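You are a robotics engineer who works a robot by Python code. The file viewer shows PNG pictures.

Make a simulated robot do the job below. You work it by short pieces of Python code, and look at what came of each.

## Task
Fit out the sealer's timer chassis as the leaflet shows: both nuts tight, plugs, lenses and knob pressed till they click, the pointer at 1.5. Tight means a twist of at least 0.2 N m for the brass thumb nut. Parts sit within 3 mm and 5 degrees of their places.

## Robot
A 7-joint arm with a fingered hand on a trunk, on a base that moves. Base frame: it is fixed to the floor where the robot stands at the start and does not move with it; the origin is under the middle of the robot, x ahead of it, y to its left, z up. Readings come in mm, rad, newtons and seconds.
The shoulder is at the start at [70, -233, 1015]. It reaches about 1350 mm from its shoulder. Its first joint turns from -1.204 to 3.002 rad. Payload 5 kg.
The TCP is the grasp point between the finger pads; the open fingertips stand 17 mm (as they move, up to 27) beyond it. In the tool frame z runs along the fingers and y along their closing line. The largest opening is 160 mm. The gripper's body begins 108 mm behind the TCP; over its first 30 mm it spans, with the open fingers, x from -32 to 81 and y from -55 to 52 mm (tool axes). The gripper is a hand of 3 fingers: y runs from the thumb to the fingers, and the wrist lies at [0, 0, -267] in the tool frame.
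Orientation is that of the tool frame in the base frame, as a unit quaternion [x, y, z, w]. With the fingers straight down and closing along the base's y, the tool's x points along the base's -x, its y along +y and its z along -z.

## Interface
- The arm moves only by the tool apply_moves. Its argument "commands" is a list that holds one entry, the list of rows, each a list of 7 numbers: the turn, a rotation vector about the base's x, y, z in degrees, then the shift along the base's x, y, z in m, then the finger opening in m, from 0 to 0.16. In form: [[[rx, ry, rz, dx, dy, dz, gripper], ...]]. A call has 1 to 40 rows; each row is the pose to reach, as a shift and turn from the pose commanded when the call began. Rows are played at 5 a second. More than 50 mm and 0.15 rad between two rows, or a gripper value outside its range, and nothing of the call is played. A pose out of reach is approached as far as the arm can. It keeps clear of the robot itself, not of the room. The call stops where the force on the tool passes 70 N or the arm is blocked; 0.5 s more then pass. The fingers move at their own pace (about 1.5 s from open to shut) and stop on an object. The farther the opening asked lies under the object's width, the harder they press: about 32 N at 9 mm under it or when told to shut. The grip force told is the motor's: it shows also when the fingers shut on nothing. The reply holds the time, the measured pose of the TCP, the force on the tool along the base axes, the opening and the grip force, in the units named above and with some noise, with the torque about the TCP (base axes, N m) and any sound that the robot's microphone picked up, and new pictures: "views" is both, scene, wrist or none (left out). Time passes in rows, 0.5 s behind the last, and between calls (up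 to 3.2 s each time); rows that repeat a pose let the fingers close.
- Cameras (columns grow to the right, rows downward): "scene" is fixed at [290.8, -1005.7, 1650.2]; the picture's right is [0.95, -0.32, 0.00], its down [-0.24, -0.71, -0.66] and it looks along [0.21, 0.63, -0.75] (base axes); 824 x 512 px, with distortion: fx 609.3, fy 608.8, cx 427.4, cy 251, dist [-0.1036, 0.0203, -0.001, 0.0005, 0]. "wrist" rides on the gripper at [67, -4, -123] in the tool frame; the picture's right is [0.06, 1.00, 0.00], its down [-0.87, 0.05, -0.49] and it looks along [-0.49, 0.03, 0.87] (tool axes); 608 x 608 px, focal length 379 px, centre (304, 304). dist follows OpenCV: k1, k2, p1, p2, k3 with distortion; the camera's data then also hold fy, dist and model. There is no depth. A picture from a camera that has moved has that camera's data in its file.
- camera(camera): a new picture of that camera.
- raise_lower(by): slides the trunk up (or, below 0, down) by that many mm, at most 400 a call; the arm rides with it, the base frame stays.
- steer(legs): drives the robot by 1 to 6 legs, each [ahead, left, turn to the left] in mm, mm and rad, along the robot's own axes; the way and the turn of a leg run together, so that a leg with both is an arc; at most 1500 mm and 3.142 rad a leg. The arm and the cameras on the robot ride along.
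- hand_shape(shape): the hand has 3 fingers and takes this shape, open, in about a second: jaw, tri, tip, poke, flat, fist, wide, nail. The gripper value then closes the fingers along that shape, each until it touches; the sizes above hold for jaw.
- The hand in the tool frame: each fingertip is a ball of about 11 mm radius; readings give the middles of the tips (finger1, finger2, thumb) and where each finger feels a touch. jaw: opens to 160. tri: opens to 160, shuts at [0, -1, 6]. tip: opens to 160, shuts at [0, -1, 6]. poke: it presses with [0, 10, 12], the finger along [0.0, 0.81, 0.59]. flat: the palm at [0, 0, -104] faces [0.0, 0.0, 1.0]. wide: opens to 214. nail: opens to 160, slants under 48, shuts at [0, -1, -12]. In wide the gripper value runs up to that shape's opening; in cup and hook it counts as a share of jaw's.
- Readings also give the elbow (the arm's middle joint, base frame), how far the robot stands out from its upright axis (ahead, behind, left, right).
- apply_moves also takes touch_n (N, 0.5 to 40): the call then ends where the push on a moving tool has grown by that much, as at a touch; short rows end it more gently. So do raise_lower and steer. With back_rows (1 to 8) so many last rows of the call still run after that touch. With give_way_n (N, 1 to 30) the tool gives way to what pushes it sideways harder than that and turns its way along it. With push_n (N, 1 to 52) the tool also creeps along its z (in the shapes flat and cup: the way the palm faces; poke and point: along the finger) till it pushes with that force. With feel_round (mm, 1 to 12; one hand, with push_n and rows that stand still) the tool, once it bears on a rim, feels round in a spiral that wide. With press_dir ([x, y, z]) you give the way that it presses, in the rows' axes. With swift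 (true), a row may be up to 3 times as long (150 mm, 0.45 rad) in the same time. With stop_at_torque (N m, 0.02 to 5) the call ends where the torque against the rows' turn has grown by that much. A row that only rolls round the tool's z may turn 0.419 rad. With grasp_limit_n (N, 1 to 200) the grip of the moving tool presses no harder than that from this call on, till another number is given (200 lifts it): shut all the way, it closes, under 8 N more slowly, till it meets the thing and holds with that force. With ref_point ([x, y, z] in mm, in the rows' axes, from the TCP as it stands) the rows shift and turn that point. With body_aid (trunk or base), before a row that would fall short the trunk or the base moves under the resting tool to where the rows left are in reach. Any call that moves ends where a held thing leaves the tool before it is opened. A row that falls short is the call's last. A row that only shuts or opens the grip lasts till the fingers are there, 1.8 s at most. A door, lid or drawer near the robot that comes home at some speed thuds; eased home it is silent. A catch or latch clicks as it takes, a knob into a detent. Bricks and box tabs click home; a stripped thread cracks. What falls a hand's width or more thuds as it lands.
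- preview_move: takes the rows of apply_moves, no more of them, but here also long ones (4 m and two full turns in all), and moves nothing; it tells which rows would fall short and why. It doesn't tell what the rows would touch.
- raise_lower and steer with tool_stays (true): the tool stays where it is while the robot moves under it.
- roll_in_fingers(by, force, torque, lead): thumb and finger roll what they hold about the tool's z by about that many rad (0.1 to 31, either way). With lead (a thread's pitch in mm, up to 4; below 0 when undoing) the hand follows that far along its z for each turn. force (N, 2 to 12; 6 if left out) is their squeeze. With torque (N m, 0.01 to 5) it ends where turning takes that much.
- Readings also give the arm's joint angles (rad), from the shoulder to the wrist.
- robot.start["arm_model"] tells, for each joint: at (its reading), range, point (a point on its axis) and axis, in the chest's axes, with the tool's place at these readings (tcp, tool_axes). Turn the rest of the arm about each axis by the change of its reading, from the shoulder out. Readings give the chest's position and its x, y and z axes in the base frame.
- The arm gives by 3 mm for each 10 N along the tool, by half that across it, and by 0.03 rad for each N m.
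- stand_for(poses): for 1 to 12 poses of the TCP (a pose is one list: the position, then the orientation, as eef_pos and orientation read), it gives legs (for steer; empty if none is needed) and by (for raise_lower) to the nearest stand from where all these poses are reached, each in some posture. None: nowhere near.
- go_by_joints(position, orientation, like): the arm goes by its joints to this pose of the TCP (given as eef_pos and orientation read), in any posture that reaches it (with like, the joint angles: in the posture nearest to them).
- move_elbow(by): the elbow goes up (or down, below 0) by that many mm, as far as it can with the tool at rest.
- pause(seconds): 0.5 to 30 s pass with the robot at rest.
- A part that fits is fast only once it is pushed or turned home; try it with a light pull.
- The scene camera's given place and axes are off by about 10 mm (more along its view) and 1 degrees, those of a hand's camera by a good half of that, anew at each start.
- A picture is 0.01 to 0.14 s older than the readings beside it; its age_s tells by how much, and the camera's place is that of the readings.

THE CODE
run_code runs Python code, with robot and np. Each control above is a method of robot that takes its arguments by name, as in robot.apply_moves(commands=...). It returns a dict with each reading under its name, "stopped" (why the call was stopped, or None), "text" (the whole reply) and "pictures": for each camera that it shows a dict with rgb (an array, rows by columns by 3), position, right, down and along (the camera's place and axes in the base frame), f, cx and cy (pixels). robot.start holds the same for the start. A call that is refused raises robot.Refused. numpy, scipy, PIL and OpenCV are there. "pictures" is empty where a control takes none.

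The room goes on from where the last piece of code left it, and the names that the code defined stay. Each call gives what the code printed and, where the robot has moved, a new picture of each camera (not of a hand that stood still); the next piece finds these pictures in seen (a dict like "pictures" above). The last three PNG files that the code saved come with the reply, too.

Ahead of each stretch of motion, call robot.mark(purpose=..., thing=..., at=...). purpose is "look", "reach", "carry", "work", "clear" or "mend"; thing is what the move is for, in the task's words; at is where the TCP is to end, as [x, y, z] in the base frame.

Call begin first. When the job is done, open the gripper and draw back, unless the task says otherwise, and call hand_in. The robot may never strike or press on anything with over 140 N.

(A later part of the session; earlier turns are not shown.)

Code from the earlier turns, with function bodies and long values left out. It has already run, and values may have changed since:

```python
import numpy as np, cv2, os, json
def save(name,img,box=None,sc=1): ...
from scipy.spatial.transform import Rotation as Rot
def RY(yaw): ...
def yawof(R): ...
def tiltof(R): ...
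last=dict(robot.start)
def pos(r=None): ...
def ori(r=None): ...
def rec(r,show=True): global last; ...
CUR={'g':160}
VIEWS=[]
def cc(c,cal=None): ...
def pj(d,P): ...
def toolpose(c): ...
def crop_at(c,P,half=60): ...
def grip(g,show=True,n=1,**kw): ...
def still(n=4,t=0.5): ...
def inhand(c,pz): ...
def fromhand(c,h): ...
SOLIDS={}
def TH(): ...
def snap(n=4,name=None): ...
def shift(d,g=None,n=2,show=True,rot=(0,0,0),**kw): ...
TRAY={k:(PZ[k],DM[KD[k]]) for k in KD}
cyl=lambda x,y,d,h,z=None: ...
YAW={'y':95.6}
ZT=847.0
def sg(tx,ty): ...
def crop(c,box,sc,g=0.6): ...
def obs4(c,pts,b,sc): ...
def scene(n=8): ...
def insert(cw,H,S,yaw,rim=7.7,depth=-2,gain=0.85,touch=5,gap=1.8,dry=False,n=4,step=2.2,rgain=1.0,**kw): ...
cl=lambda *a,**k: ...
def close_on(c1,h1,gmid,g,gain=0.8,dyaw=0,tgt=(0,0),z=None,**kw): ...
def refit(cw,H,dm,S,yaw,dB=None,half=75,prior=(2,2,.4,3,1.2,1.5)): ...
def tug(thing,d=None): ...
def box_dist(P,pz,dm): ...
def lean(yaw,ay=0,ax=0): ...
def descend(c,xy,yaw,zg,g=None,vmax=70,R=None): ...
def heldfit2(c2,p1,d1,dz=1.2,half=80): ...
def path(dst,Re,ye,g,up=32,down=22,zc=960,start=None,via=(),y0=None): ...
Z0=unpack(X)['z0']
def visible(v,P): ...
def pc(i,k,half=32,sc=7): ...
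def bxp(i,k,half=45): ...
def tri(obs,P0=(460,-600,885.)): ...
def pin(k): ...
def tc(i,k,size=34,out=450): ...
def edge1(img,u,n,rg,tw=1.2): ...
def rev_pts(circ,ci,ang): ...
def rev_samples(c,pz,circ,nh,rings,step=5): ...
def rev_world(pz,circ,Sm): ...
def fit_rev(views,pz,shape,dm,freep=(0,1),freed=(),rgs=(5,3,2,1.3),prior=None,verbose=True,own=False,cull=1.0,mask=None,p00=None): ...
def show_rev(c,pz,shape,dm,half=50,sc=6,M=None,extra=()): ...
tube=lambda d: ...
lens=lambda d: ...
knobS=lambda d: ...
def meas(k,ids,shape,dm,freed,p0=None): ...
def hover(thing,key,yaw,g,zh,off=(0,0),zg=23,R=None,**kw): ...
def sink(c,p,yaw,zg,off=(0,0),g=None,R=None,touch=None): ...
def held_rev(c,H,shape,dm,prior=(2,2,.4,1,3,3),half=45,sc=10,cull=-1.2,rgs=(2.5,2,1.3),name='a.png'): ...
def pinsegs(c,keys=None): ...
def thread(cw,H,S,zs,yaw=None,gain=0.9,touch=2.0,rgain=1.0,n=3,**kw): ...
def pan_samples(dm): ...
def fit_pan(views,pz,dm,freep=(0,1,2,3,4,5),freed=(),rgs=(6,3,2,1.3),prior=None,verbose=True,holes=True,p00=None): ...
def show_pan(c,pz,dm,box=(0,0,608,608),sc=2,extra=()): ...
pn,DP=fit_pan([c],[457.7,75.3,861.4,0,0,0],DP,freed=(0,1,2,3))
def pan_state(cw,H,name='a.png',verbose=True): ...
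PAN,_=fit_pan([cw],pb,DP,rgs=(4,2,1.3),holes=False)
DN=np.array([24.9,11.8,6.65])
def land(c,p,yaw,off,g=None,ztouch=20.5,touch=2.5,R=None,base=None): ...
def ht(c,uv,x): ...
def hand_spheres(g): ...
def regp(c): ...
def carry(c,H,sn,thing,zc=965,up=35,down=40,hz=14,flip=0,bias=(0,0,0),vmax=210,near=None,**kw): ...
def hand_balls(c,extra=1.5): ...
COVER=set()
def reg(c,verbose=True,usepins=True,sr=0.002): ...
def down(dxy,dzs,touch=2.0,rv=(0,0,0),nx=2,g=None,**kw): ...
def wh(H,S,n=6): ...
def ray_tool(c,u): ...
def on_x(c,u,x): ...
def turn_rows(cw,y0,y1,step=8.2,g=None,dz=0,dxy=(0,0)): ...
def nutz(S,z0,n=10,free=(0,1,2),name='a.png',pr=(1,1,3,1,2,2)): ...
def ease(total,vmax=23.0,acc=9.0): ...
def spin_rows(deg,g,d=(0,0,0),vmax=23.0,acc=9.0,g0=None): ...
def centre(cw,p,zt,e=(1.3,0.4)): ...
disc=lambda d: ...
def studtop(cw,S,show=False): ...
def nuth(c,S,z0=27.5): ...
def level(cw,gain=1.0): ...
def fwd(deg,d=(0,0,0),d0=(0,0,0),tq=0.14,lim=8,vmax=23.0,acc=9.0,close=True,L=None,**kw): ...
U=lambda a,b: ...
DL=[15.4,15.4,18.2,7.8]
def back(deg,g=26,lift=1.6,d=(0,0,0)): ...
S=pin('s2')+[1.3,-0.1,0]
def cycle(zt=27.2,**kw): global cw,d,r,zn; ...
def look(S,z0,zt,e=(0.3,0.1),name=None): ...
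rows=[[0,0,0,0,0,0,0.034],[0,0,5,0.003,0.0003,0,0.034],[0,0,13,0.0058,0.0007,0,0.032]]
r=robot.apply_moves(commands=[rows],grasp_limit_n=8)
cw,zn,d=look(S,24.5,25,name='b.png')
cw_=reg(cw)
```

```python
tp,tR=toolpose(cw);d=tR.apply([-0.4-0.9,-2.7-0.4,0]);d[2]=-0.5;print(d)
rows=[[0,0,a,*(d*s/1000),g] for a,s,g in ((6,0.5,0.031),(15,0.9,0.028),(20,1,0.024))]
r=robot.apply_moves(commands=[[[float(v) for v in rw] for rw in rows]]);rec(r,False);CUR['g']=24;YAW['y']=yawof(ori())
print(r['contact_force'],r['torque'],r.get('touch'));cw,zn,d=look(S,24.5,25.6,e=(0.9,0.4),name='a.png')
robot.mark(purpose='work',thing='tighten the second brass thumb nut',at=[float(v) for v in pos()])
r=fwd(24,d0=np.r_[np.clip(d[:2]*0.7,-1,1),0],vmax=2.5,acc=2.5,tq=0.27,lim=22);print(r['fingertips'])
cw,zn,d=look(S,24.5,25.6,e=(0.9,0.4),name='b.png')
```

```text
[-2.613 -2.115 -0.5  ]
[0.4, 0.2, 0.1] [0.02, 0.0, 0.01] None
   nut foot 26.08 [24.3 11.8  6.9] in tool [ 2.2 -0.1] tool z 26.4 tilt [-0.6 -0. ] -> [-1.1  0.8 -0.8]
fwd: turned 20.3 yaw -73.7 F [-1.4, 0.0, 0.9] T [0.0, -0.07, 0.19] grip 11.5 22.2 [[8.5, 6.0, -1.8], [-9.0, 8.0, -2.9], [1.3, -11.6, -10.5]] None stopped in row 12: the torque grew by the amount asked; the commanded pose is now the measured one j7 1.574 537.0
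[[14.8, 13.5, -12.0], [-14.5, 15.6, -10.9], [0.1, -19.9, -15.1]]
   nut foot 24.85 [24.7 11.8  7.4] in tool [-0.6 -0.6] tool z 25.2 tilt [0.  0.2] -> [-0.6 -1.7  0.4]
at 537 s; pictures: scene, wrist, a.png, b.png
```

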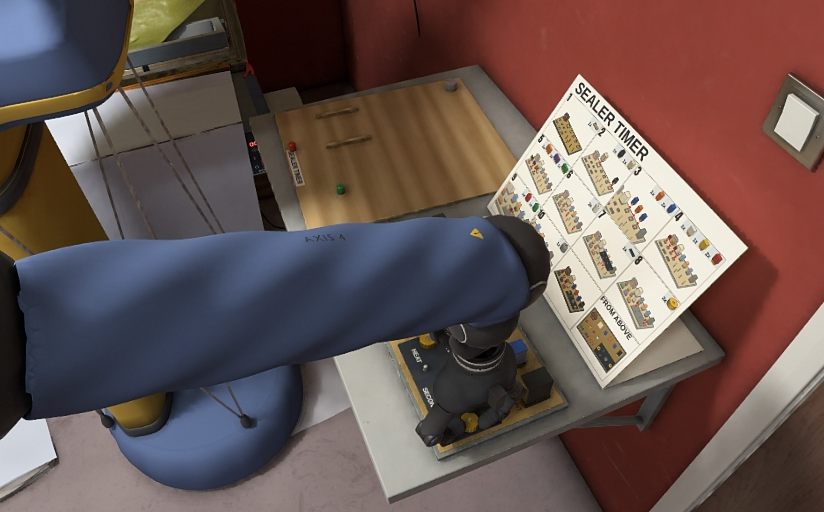

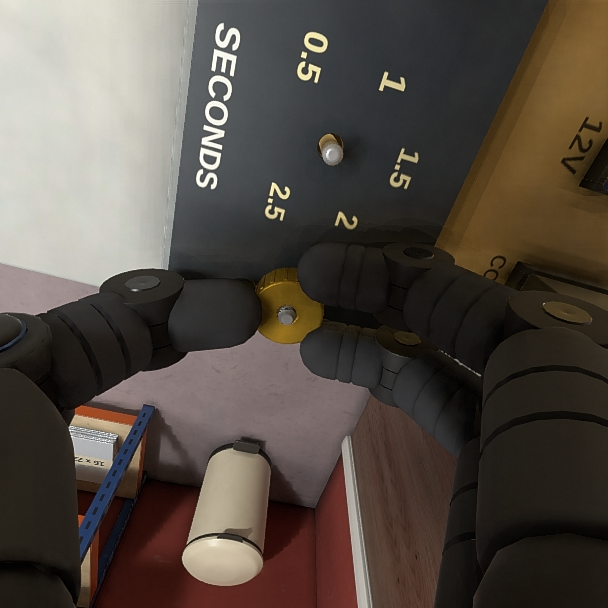

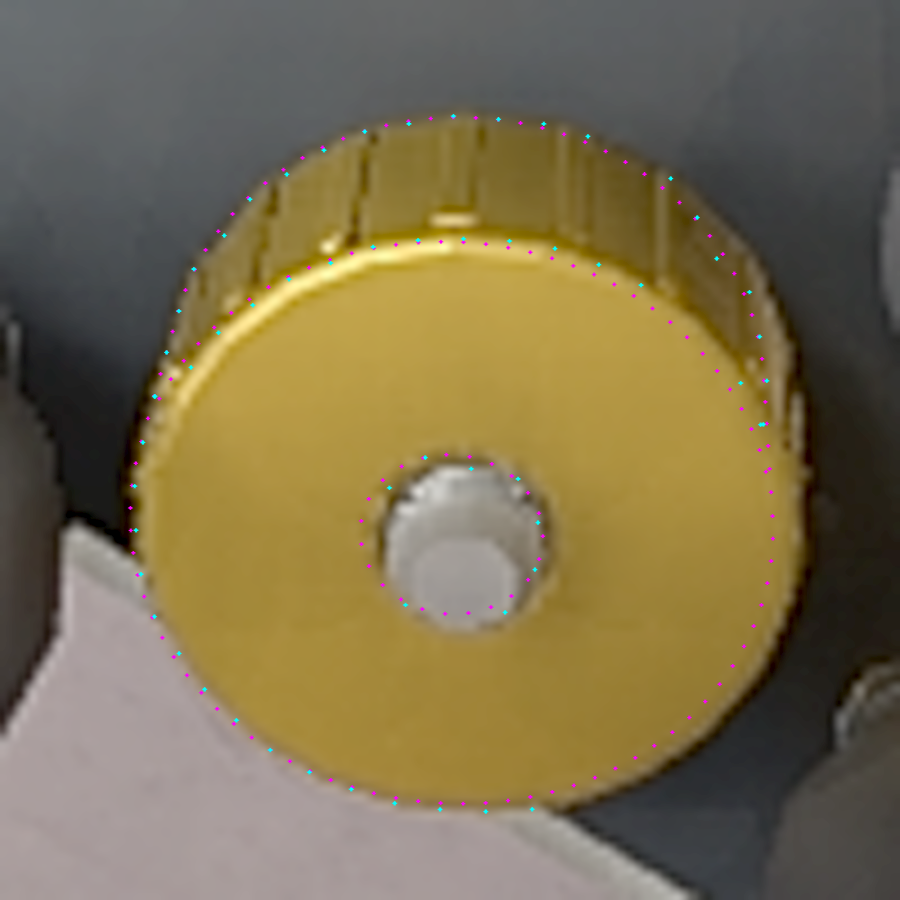

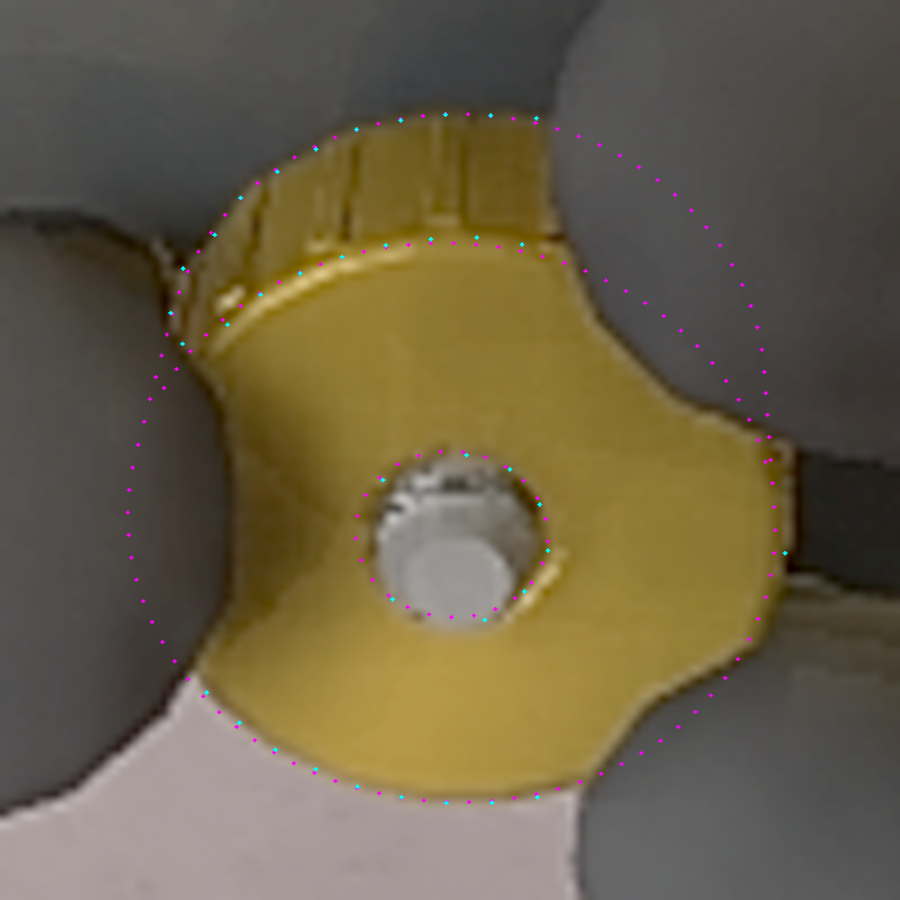

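```python
rows=[[0,0,0,0,0,0,0.0]]*2+[[0,0,-1.5*i,0,0,0,0.0] for i in range(1,8)]+[[0,0,-10.5,0,0,0,0.0]]*2
r=robot.apply_moves(commands=[rows],stop_at_torque=0.2,grasp_limit_n=36);rec(r,False);YAW['y']=yawof(ori());print(r['text'],YAW)
cw,zn,d=look(S,24.4,24.8,name='b.png')
```

```text
clock: 538.5
eef_pos: [460.4, -669.5, 878.6]
orientation: [0.616, 0.787, 0.003, -0.002]
contact_force: [-1.1, -1.7, 0.2]
torque: [0.05, -0.07, 0.18]
grip_width: 11.3
grip_force: 31.6
shape: nail
fingertips: [[14.8, 13.5, -12.0], [-14.6, 15.9, -11.1], [0.3, -19.8, -14.1]]
touch: [[9.0, 5.1, -2.3], [-9.0, 9.3, -2.5], [1.0, -12.3, -10.3]]
joint angles: [1.121, 1.395, -1.604, 1.775, -1.114, -0.169, 1.613]
elbow: [95.1, -782.5, 1436.0]
joints allow a turn about the tool's z of: [1.396, -4.538]
trunk travel left (down, up): [-884.0, 56.0]
robot x, y, heading: [-49.8, 8.1, -0.058]
stands out: [636.0, 280.0, 280.0, 867.0]
chest position: [-48.5, -1.4, 1493.6]
chest axes: [[0.9983, -0.0584, -0.0026], [0.0584, 0.9983, 0.0065], [0.0022, -0.0066, 1.0]]
stops so far: 1
stopped in row 5: the torque grew by the amount asked; the commanded pose is now the measured one {'y': np.float64(-76.1019367583897)}
   nut foot 24.85 [24.8 11.8  7.2] in tool [-1.1 -0.6] tool z 25.9 tilt [-0.   0.6] -> [-0.3 -1.5 -1.1]
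at 538 s; pictures: scene, wrist, b.png
```

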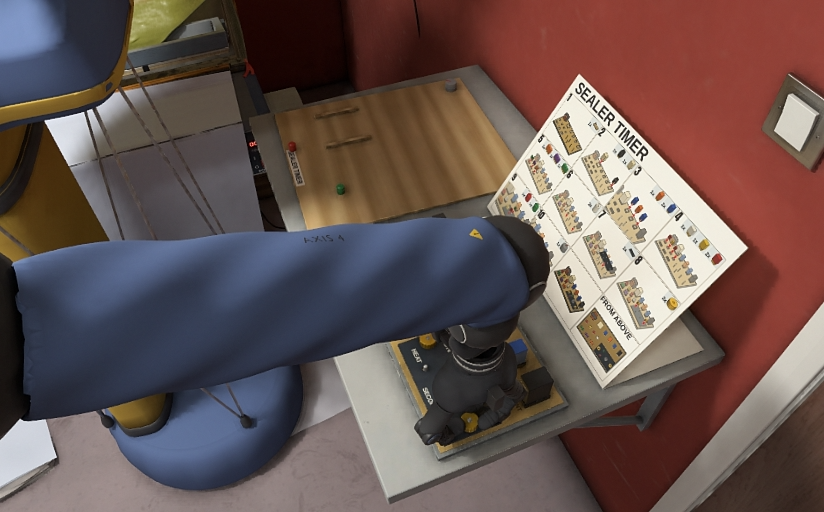

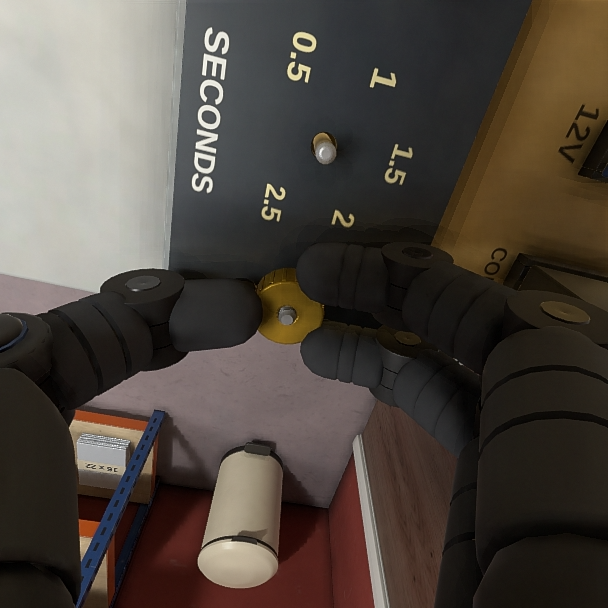

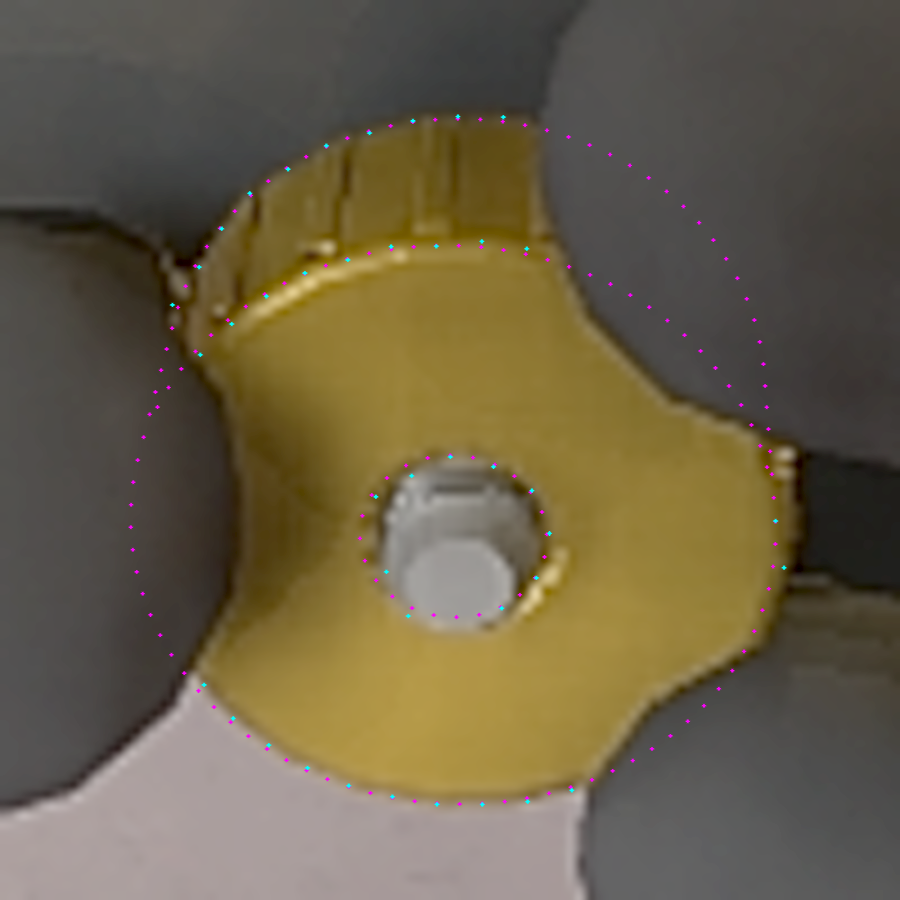

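```python
rows=[[0,0,-0.7,0,0,0,0.0],[0,0,-1.4,0,0,0,0.0],[0,0,-1.4,0,0,0,0.0]]
r=robot.apply_moves(commands=[rows]);rec(r,False);YAW['y']=yawof(ori());print(r['torque'],r['contact_force'],r.get('touch'),r.get('heard'),r['stopped'],YAW)
cw,zn,d=look(S,24.4,24.8,name='b.png')
```

```text
[0.15, -0.07, 0.34] [1.2, -1.7, 0.9] [[8.5, 5.0, -2.5], [-9.0, 9.1, -2.1], [0.8, -12.1, -10.2]] None None {'y': np.float64(-77.570324316691)}
   nut foot 24.16 [24.8 11.8  7. ] in tool [-1.5 -0.4] tool z 25.9 tilt [0.2 0.4] -> [-0.1 -1.8 -1.1]
at 539 s; pictures: scene, wrist, b.png
```

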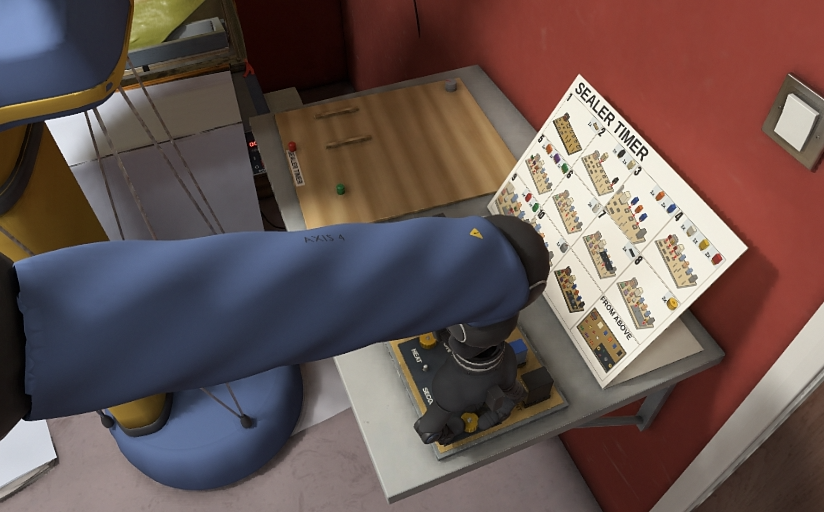

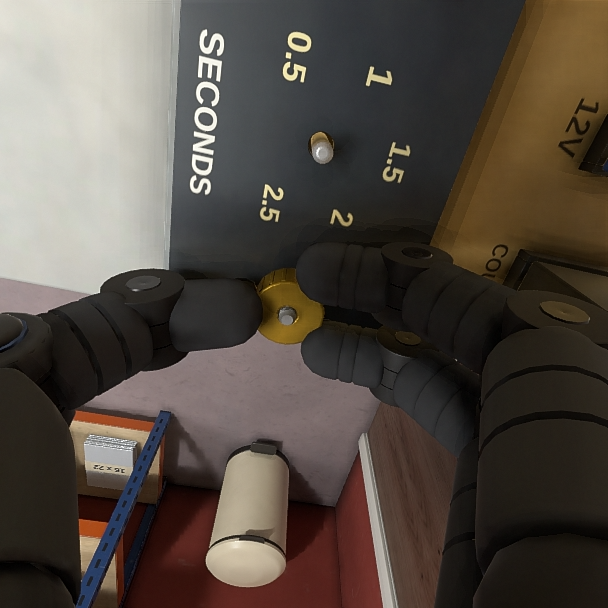

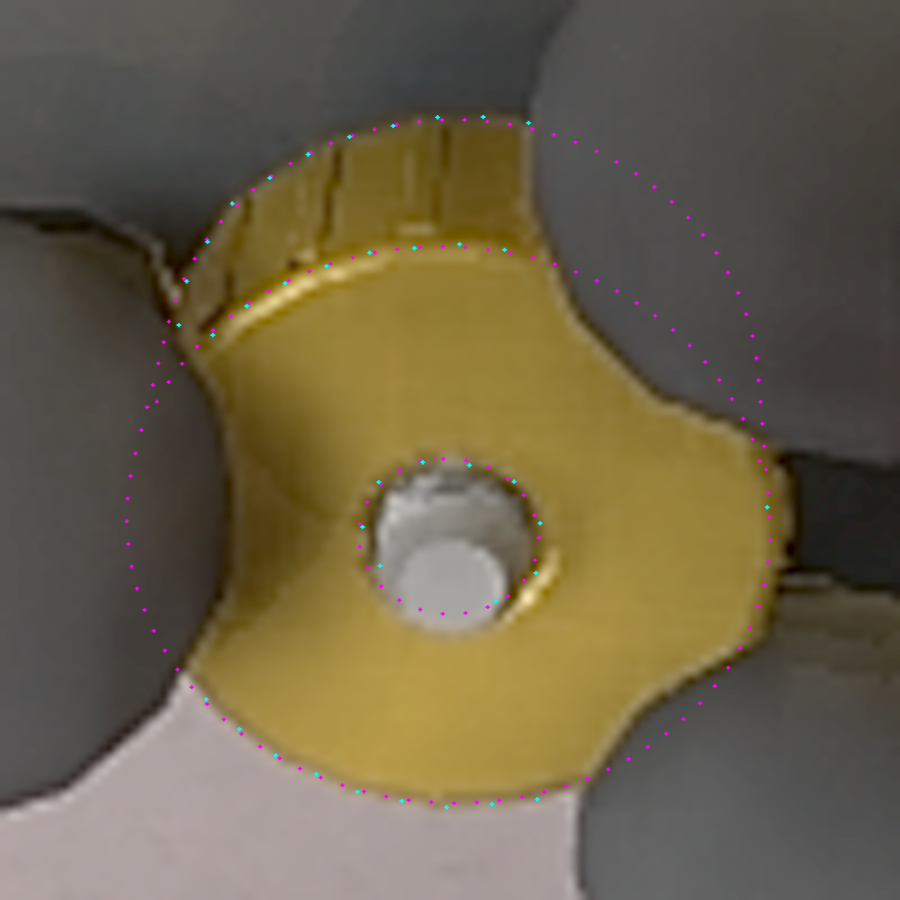

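```python
COVER.add('s2');S2=pin('s2');SOLIDS['on_nut2']=cyl(S2[0],S2[1],25,12,Z0+24.4)
robot.mark(purpose='clear',thing='second brass thumb nut',at=[float(v) for v in pos()+[0,0,30]])
r=grip(24,show=False,grasp_limit_n=8);print(r['contact_force'],r['torque'],r.get('touch'),r.get('heard'))
YAW['y']=yawof(ori())
c=hover('green lens','lg',-30,30,28,off=(0.5,2.5),zg=2,up=30,down=22,zc=930,skip=('c_on_nut2','c_panel','c_sp2','p_s2','t_lg','p_kn'),minc=3)
p,_=fit_rev([c],TRAY['lg'][0],lens,DL,freep=(0,1),rgs=(8,5,3,2,1.3))
save('a.png',show_rev(c,p,lens,DL,45,10,fit_rev.MS[0]))
```

```text
[-0.2, 0.4, -0.3] [0.0, 0.03, 0.04] None None
20 rows [('c_COUNT', 24.8), ('p_s1', 38.9), ('c_on_nut1', 41.5)] every row is in reach
[ 406.542 -129.063  874.029] [1.365, 0.557, -2.018, 2.215, -1.216, -0.475, 2.073]
pose [ 407.33 -124.22  847.      0.      0.      0.  ] dims  n 37 med 0.27 sd [0.04 0.04]
at 545 s; pictures: scene, wrist, a.png
```

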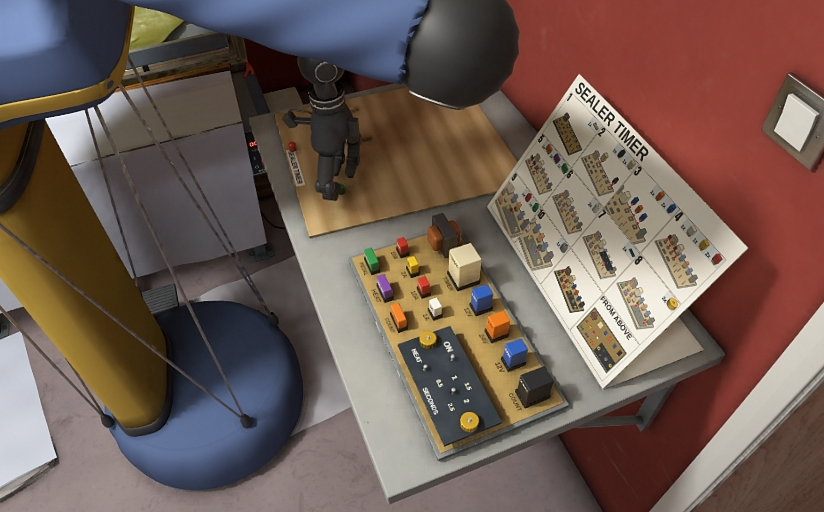

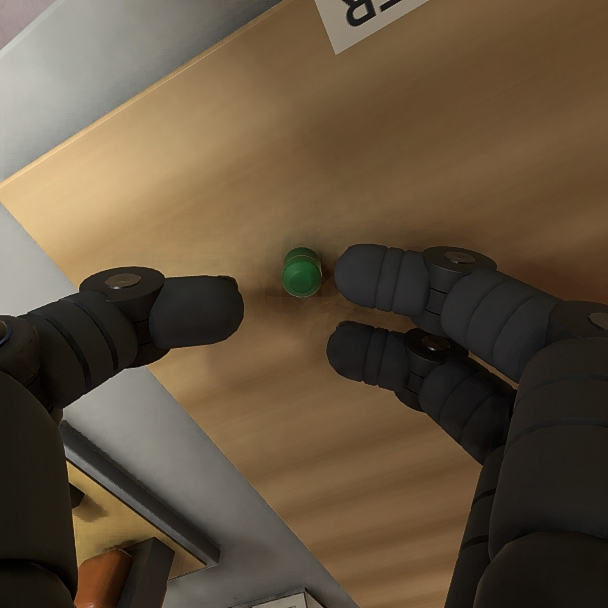

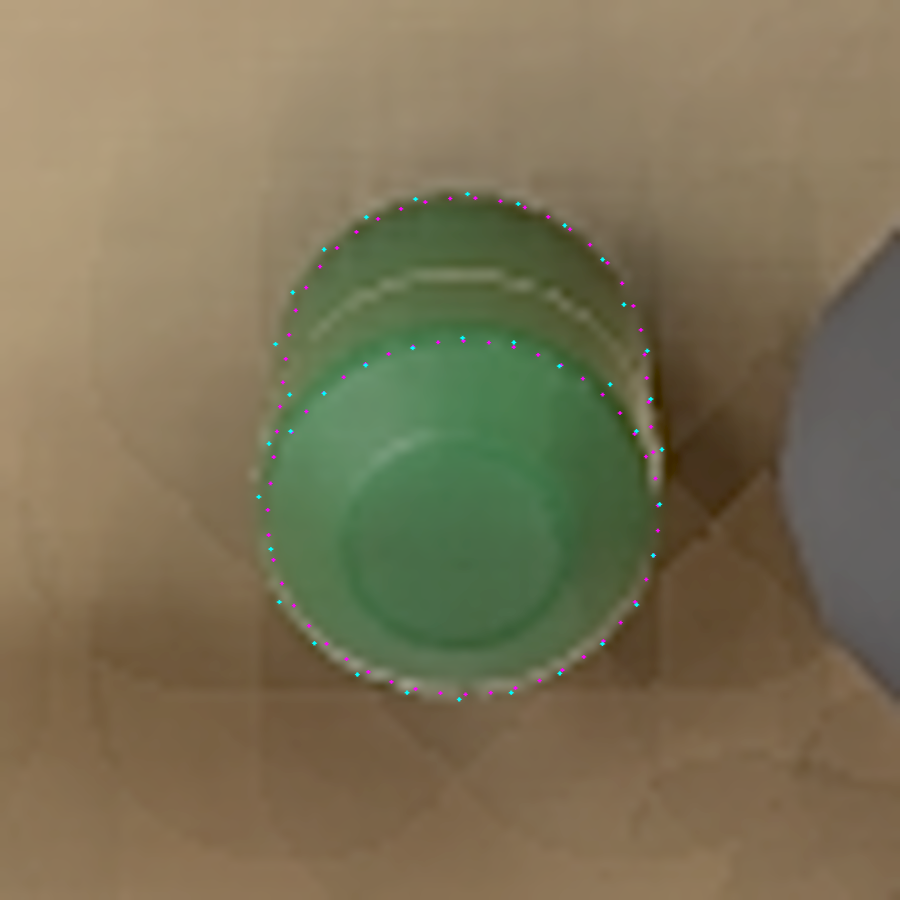

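```python
def sink2(c,p,yaw,zg,off,g,zs=None,base=None,touch=2.5):
    base=ZT if base is None else base
    Rg=RY(yaw);xy=p[:2]-Rg.apply([off[0],off[1],0])[:2];p0,R0_=toolpose(c);YAW['y']=yaw;g0=CUR['g']
    rv=(Rg*R0_.inv()).as_rotvec(degrees=True);d=xy-p0[:2];D=p0[2]-base-zg;n=int(np.ceil(D/5))+2
    t=np.linspace(0,1,n+1)[1:];sz=(1-np.cos(np.pi*t))/2*0.5+t*0.5
    rows=[[*(rv*s),*(d*s/1000),-D*z/1000,(g0+(g-g0)*min(1,max(0,(i-1)/3)))/1000] for i,z in enumerate(sz) for s in[min(1,(i+1)/3)]]
    r=robot.apply_moves(commands=[[[float(a) for a in rw] for rw in rows]],touch_n=touch);CUR['g']=g;rec(r,False)
    print('sink:',len(rows),r['contact_force'],r.get('touch'),r['stopped'] and r['stopped'][:18],r['fingertips']);return snap(8)
c=sink2(c,p,-30,1.2,(0.5,2.7),20)
p2,_=fit_rev([c],p,lens,DL,freep=(0,1,2),rgs=(5,3,2,1.3),prior=[2,2,.4,1,1,1]);print(inhand(c,p2)[0],toolpose(c)[0])
save('a.png',show_rev(c,p2,lens,DL,45,10,fit_rev.MS[0]))
```

```text
sink: 8 [-0.3, 0.6, -0.1] None None [[15.3, 21.3, -11.5], [-15.1, 20.8, -12.1], [0.4, -22.1, -12.9]]
pose [ 405.48 -124.4   848.95    0.      0.      0.  ] dims  n 45 med 0.31 sd [0.12 0.08 0.24] 
[ 1.391 -0.331  1.737] [ 406.84  -124.804  850.687]
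at 547 s; pictures: scene, wrist, a.png
```

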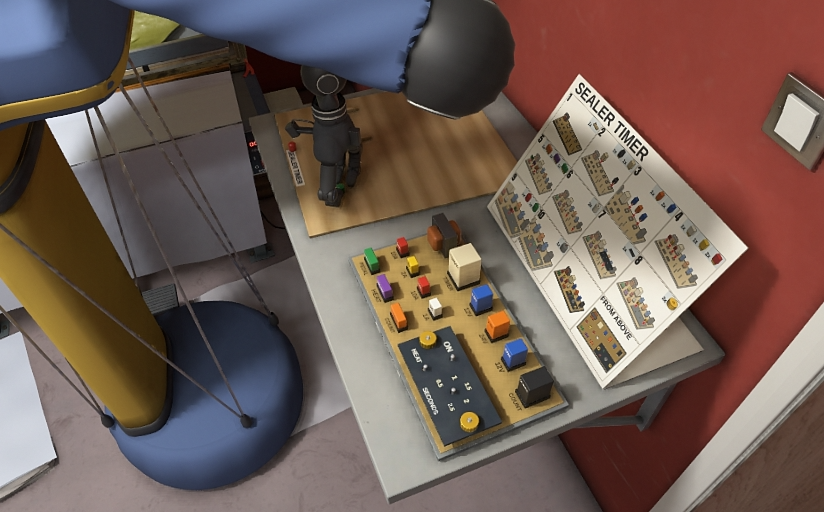

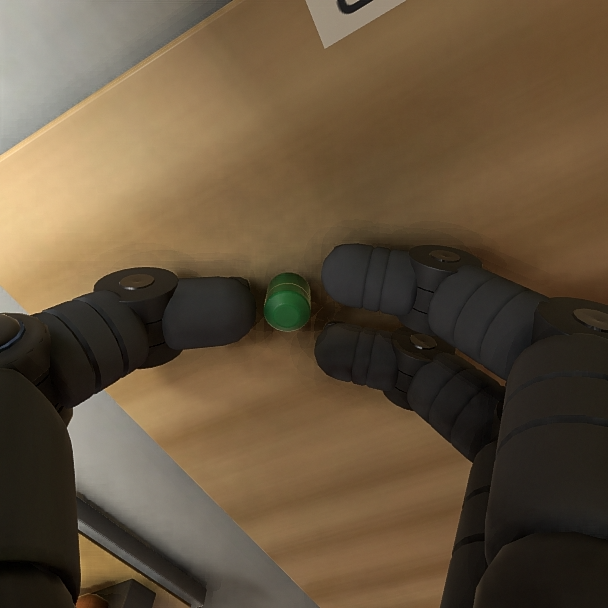

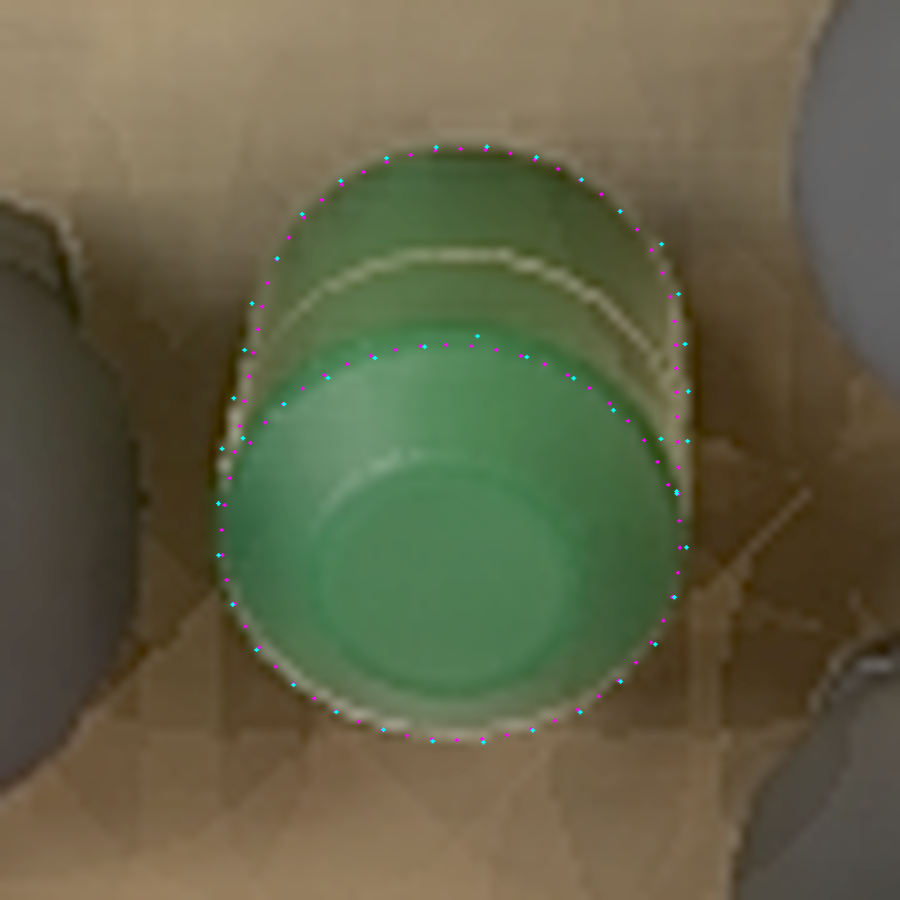

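```python
lens2=lambda d:([(d[0]/2,0),(d[0]/2,d[1]),(d[3]/2,d[2])],2,[(1,'near'),(2,0)])
vs=[VIEWS[-2],VIEWS[-1]]
pp,DL2=fit_rev(vs,np.r_[406.6,-124.4,ZT,0,0,0],lens2,[16,14.6,18.2,8.4],freep=(0,1),freed=(0,1,2,3),rgs=(3,2,1.3),own=True)
off=fit_rev.off;ims=[show_rev(v,pp+o,lens2,DL2,40,11,M) for v,o,M in zip(vs,off,fit_rev.MS)];save('a.png',np.hstack(ims))
print(inhand(c,pp+off[1])[0],pos(),toolpose(c)[0])
```

```text
pose [ 406.99 -124.76  847.      0.      0.      0.  ] dims [16.24 14.74 17.6   9.19] n 107 med 0.2 sd [2.12 2.12 0.05 0.14 0.13 0.08] [[0.4, 0.3], [-0.4, -0.3]]
[ 0.125 -0.353  3.686] [ 408.5 -123.8  849.3] [ 406.84  -124.804  850.687]
at 547 s; pictures: a.png
```

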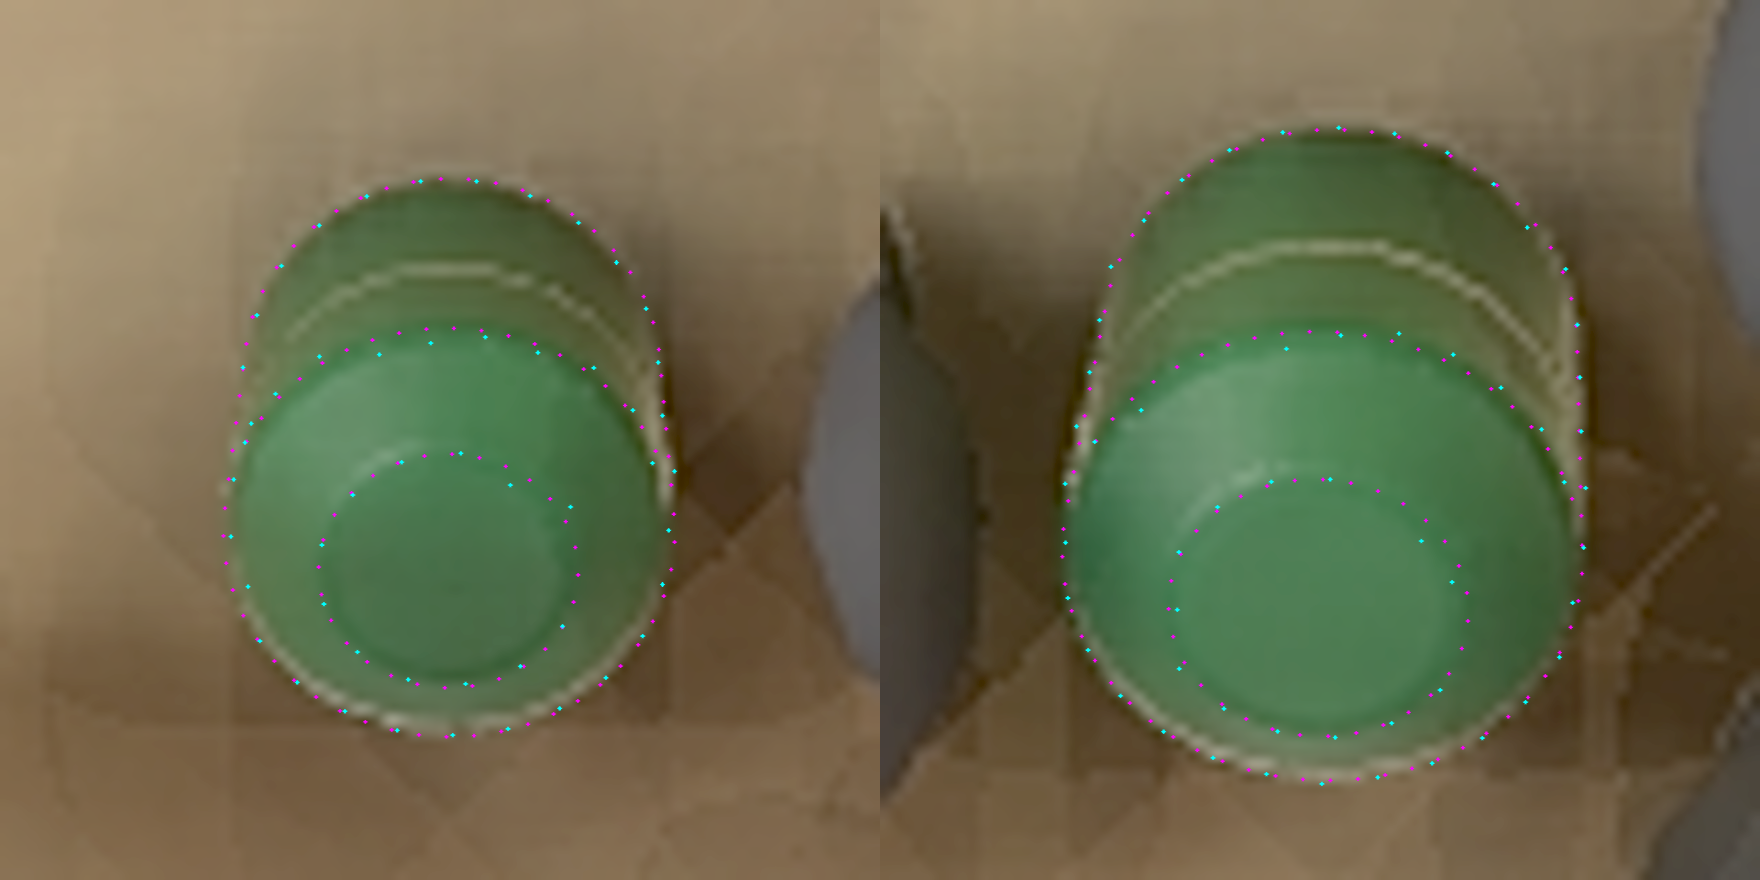

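```python
tR=toolpose(c)[1];d=tR.apply([0,-2.5,0]);d[2]=-2.0
rows=[[0,0,0,*(d*0.6/1000),0.018],[0,0,0,*(d/1000),0.014],[0,0,0,*(d/1000),0.0]]
r=robot.apply_moves(commands=[[[float(v) for v in rw] for rw in rows]],grasp_limit_n=7);rec(r,False);CUR['g']=0
print(r['contact_force'],r['grip_width'],r['grip_force'],r.get('touch'),r['stopped'],r['fingertips'],pos())
c=snap(8);H0=(np.array([0.5,2.5,1.0]),Rot.from_euler('x',180,degrees=True))
H,ph=held_rev(c,H0,lens2,DL2,prior=(2,2,.6,1,4,4),half=40,sc=11,rgs=(4,3,2,1.3));print(ph)
```

```text
[0.6, -0.2, 0.3] 3.9 7.1 [[6.9, 7.2, -12.4], [-7.0, 6.5, -12.7], [0.1, -4.2, -13.8]] None [[14.8, 11.1, -11.1], [-15.7, 11.0, -12.3], [-0.2, -15.5, -13.3]] [ 406.6 -126.8  848.3]
pose [ 407.4  -124.43  844.86  150.23    1.24   -2.78] dims  n 27 med 0.25 sd [0.24 0.21 0.42 0.4  0.55] 
in hand foot [-0.44  2.62  2.55] top [ -1.18   3.   -12.17] tilt [ 1.2 -2.8]
[ 407.399 -124.425  844.859  150.233    1.244   -2.779]
at 549 s; pictures: scene, wrist, a.png
```

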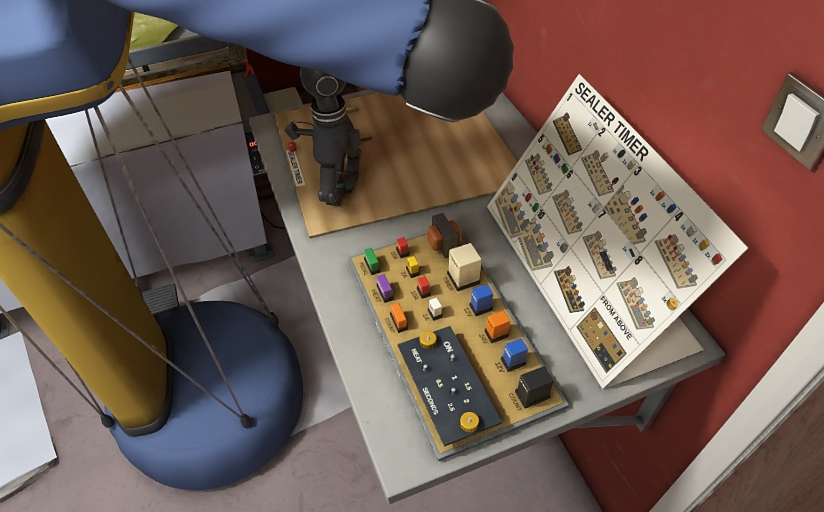

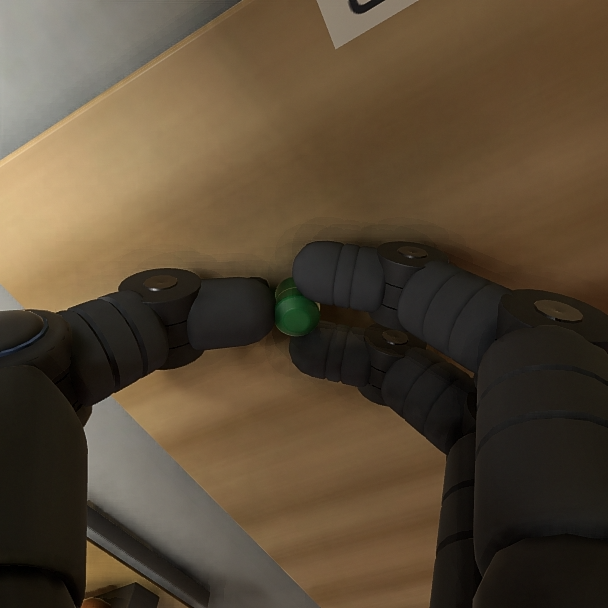

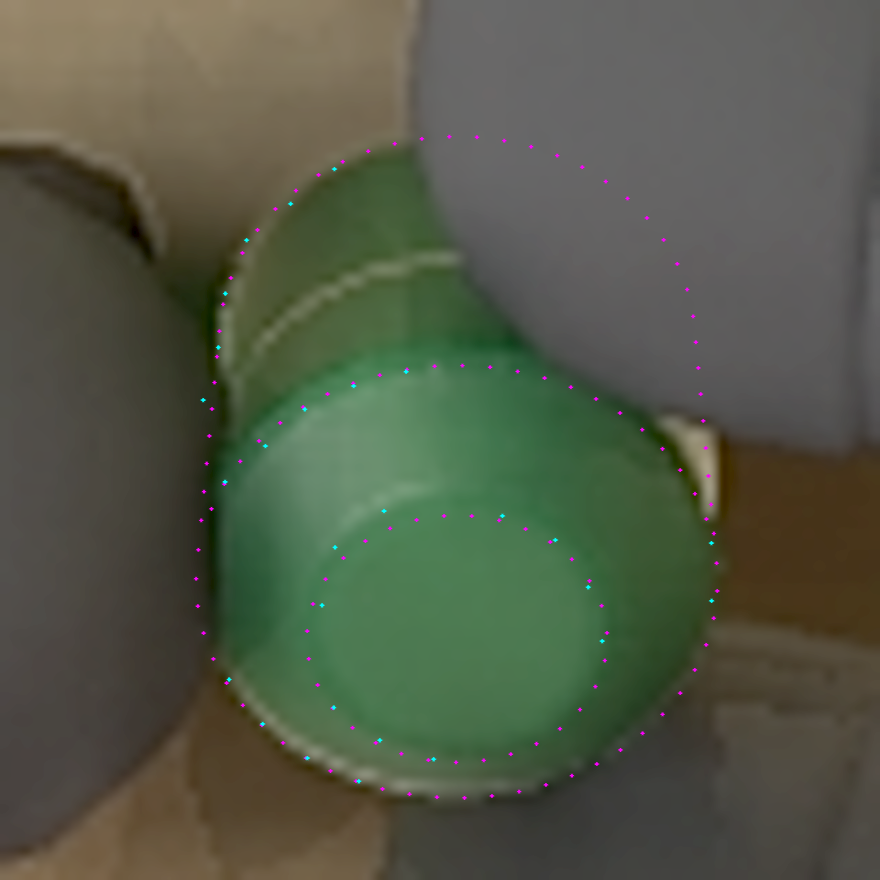

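```python
robot.mark(purpose='carry',thing='green lens',at=[float(v) for v in pin('lg')+[0,0,26]])
r=shift([0,0,22],n=3,show=False);print(r['contact_force'],r['grip_width'],r['grip_force'],r.get('touch'),r['stopped'],r['fingertips'])
c=snap(12)
H,ph=held_rev(c,H0,lens2,DL2,prior=(2,2,.15,1,4,4),half=40,sc=11,rgs=(4,3,2,1.3));print(ph)
# update the panel's pose: it turned a little within its holes
print(PAN,DP)
```

```text
[0.8, 0.2, -0.1] 3.4 7.0 [[6.9, 6.9, -11.5], [-7.3, 6.9, -12.2], [-0.1, -4.5, -13.1]] None [[14.8, 11.1, -11.1], [-15.7, 11.0, -12.3], [-0.2, -13.7, -14.4]]
pose [ 407.96 -123.69  868.82  150.25   -0.38   -2.12] dims  n 23 med 0.21 sd [0.12 0.15 0.14 0.4  0.49] 
in hand foot [-0.01  3.39  1.05] top [ -0.58   3.35 -13.68] tilt [-0.4 -2.1]
[ 407.957 -123.689  868.823  150.249   -0.379   -2.117]
[ 455.612 -598.16   877.162    4.247    0.01     0.077] [ 88.055 -89.227  87.153   7.452]
at 550 s; pictures: scene, wrist, a.png
```

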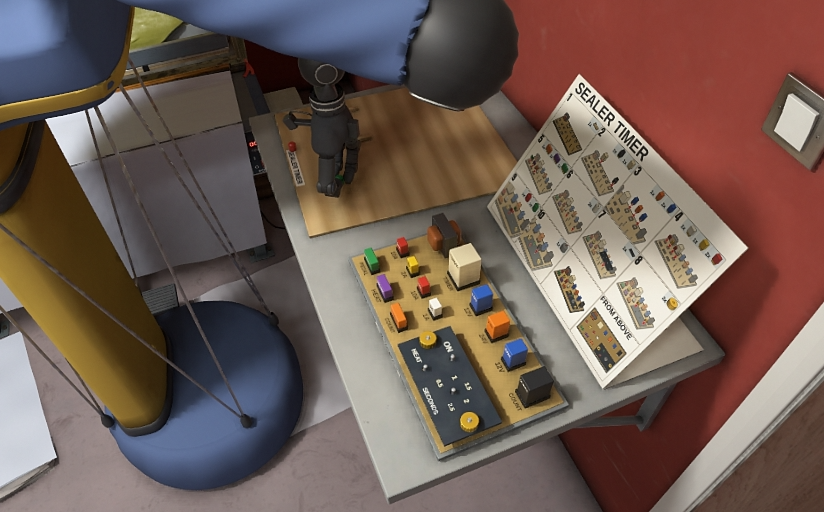

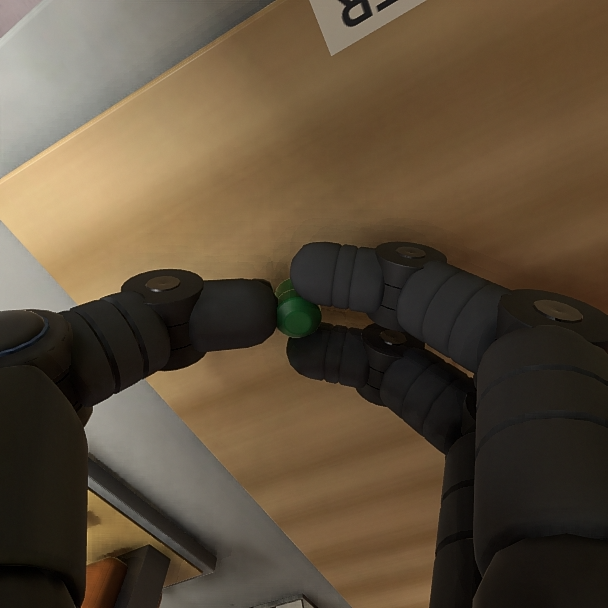

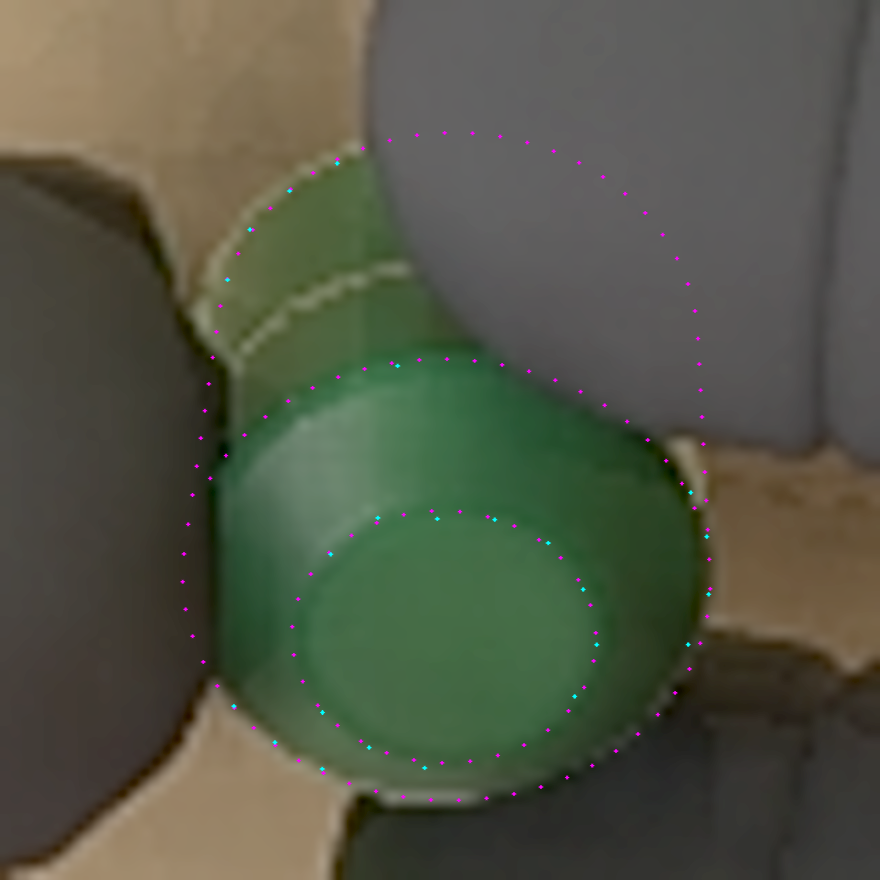

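```python
PAN[0]-=0.9;PAN[3]-=0.47
def mkH(foot,top):
    a=np.array(top,float)-foot;a/=np.linalg.norm(a);v=np.cross([0,0,-1.],a)
    return (np.array(foot,float),Rot.from_rotvec(v)*Rot.from_euler('x',180,degrees=True))
H=mkH([0.0,3.05,1.05],[-0.3,3.5,-13.7])
S=pin('lg');HELD=(H,np.array([16,16,0,18.]));TRAY.pop('lg',None)
ph=fromhand(c,H);flip=ph[3]+(-52-yawof(toolpose(c)[1]))-TH();print(flip,ph)
r=carry(c,H,S,'green lens',zc=932,up=16,down=20,hz=33.7+12,flip=flip,slow=(4,3,2),minc=3,skip=('c_panel','p_lg'),near=-52)
c=still(8);cw=reg(c);ph=fromhand(cw,H);print(ph[:3]-S,ph[3:],last['joint angles'],last['grip_force'],last['fingertips'])
def showpins(cw,ks=('lg','lr','kn'),ph=None,shape=None,dm=None,half=70,sc=8):
    segs=[]
    for k in ks:
        for z,rad in ((33.7,2.0),(32.2,3.0),(24.4,3.0)):
            a=np.linspace(0,2*np.pi,17);P=pin(k)+np.c_[rad*np.cos(a),rad*np.sin(a),np.full(17,z)];segs.append(P)
    bx=crop_at(cw,ph[:3]+[0,0,dm[2]/2],half);im=np.ascontiguousarray(show_rev(cw,ph,shape,dm,half,sc));circ,nh,_=shape(dm);bx=crop_at(cw,ph[:3]+[0,0,circ[nh-1][1]/2],half)
    for P in segs:
        for u in (pj(cc(cw),P)-bx[:2]+.5)*sc-.5: cv2.circle(im,tuple((np.clip(u,-100,3000)*16).astype(int).tolist()),20,(0,255,255),-1,cv2.LINE_AA,4)
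    return im
save('a.png',showpins(cw,ph=ph,shape=lens2,dm=DL2,half=50,sc=11))
```

```text
123.8724902241502 [ 407.779 -123.98   868.818  150.236    1.527   -1.072]
17 rows [('c_on_nut1', 18.3), ('p_s1', 23.3), ('p_lr', 23.5)] every row is in reach
reg n 65 pins 10 dv [ 0.08  0.05 -0.32 -0.87 -0.75 -0.11] sd [0.06 0.03 0.07] med 0.08
[-0.545 -2.009 44.457] [127.495   0.33   -0.092] [1.48, 1.316, -2.011, 1.948, -1.056, -0.23, 1.433] 7.4 [[15.4, 10.1, -12.4], [-14.8, 9.5, -11.5], [-0.2, -13.7, -14.4]]
at 555 s; pictures: scene, wrist, a.png
```

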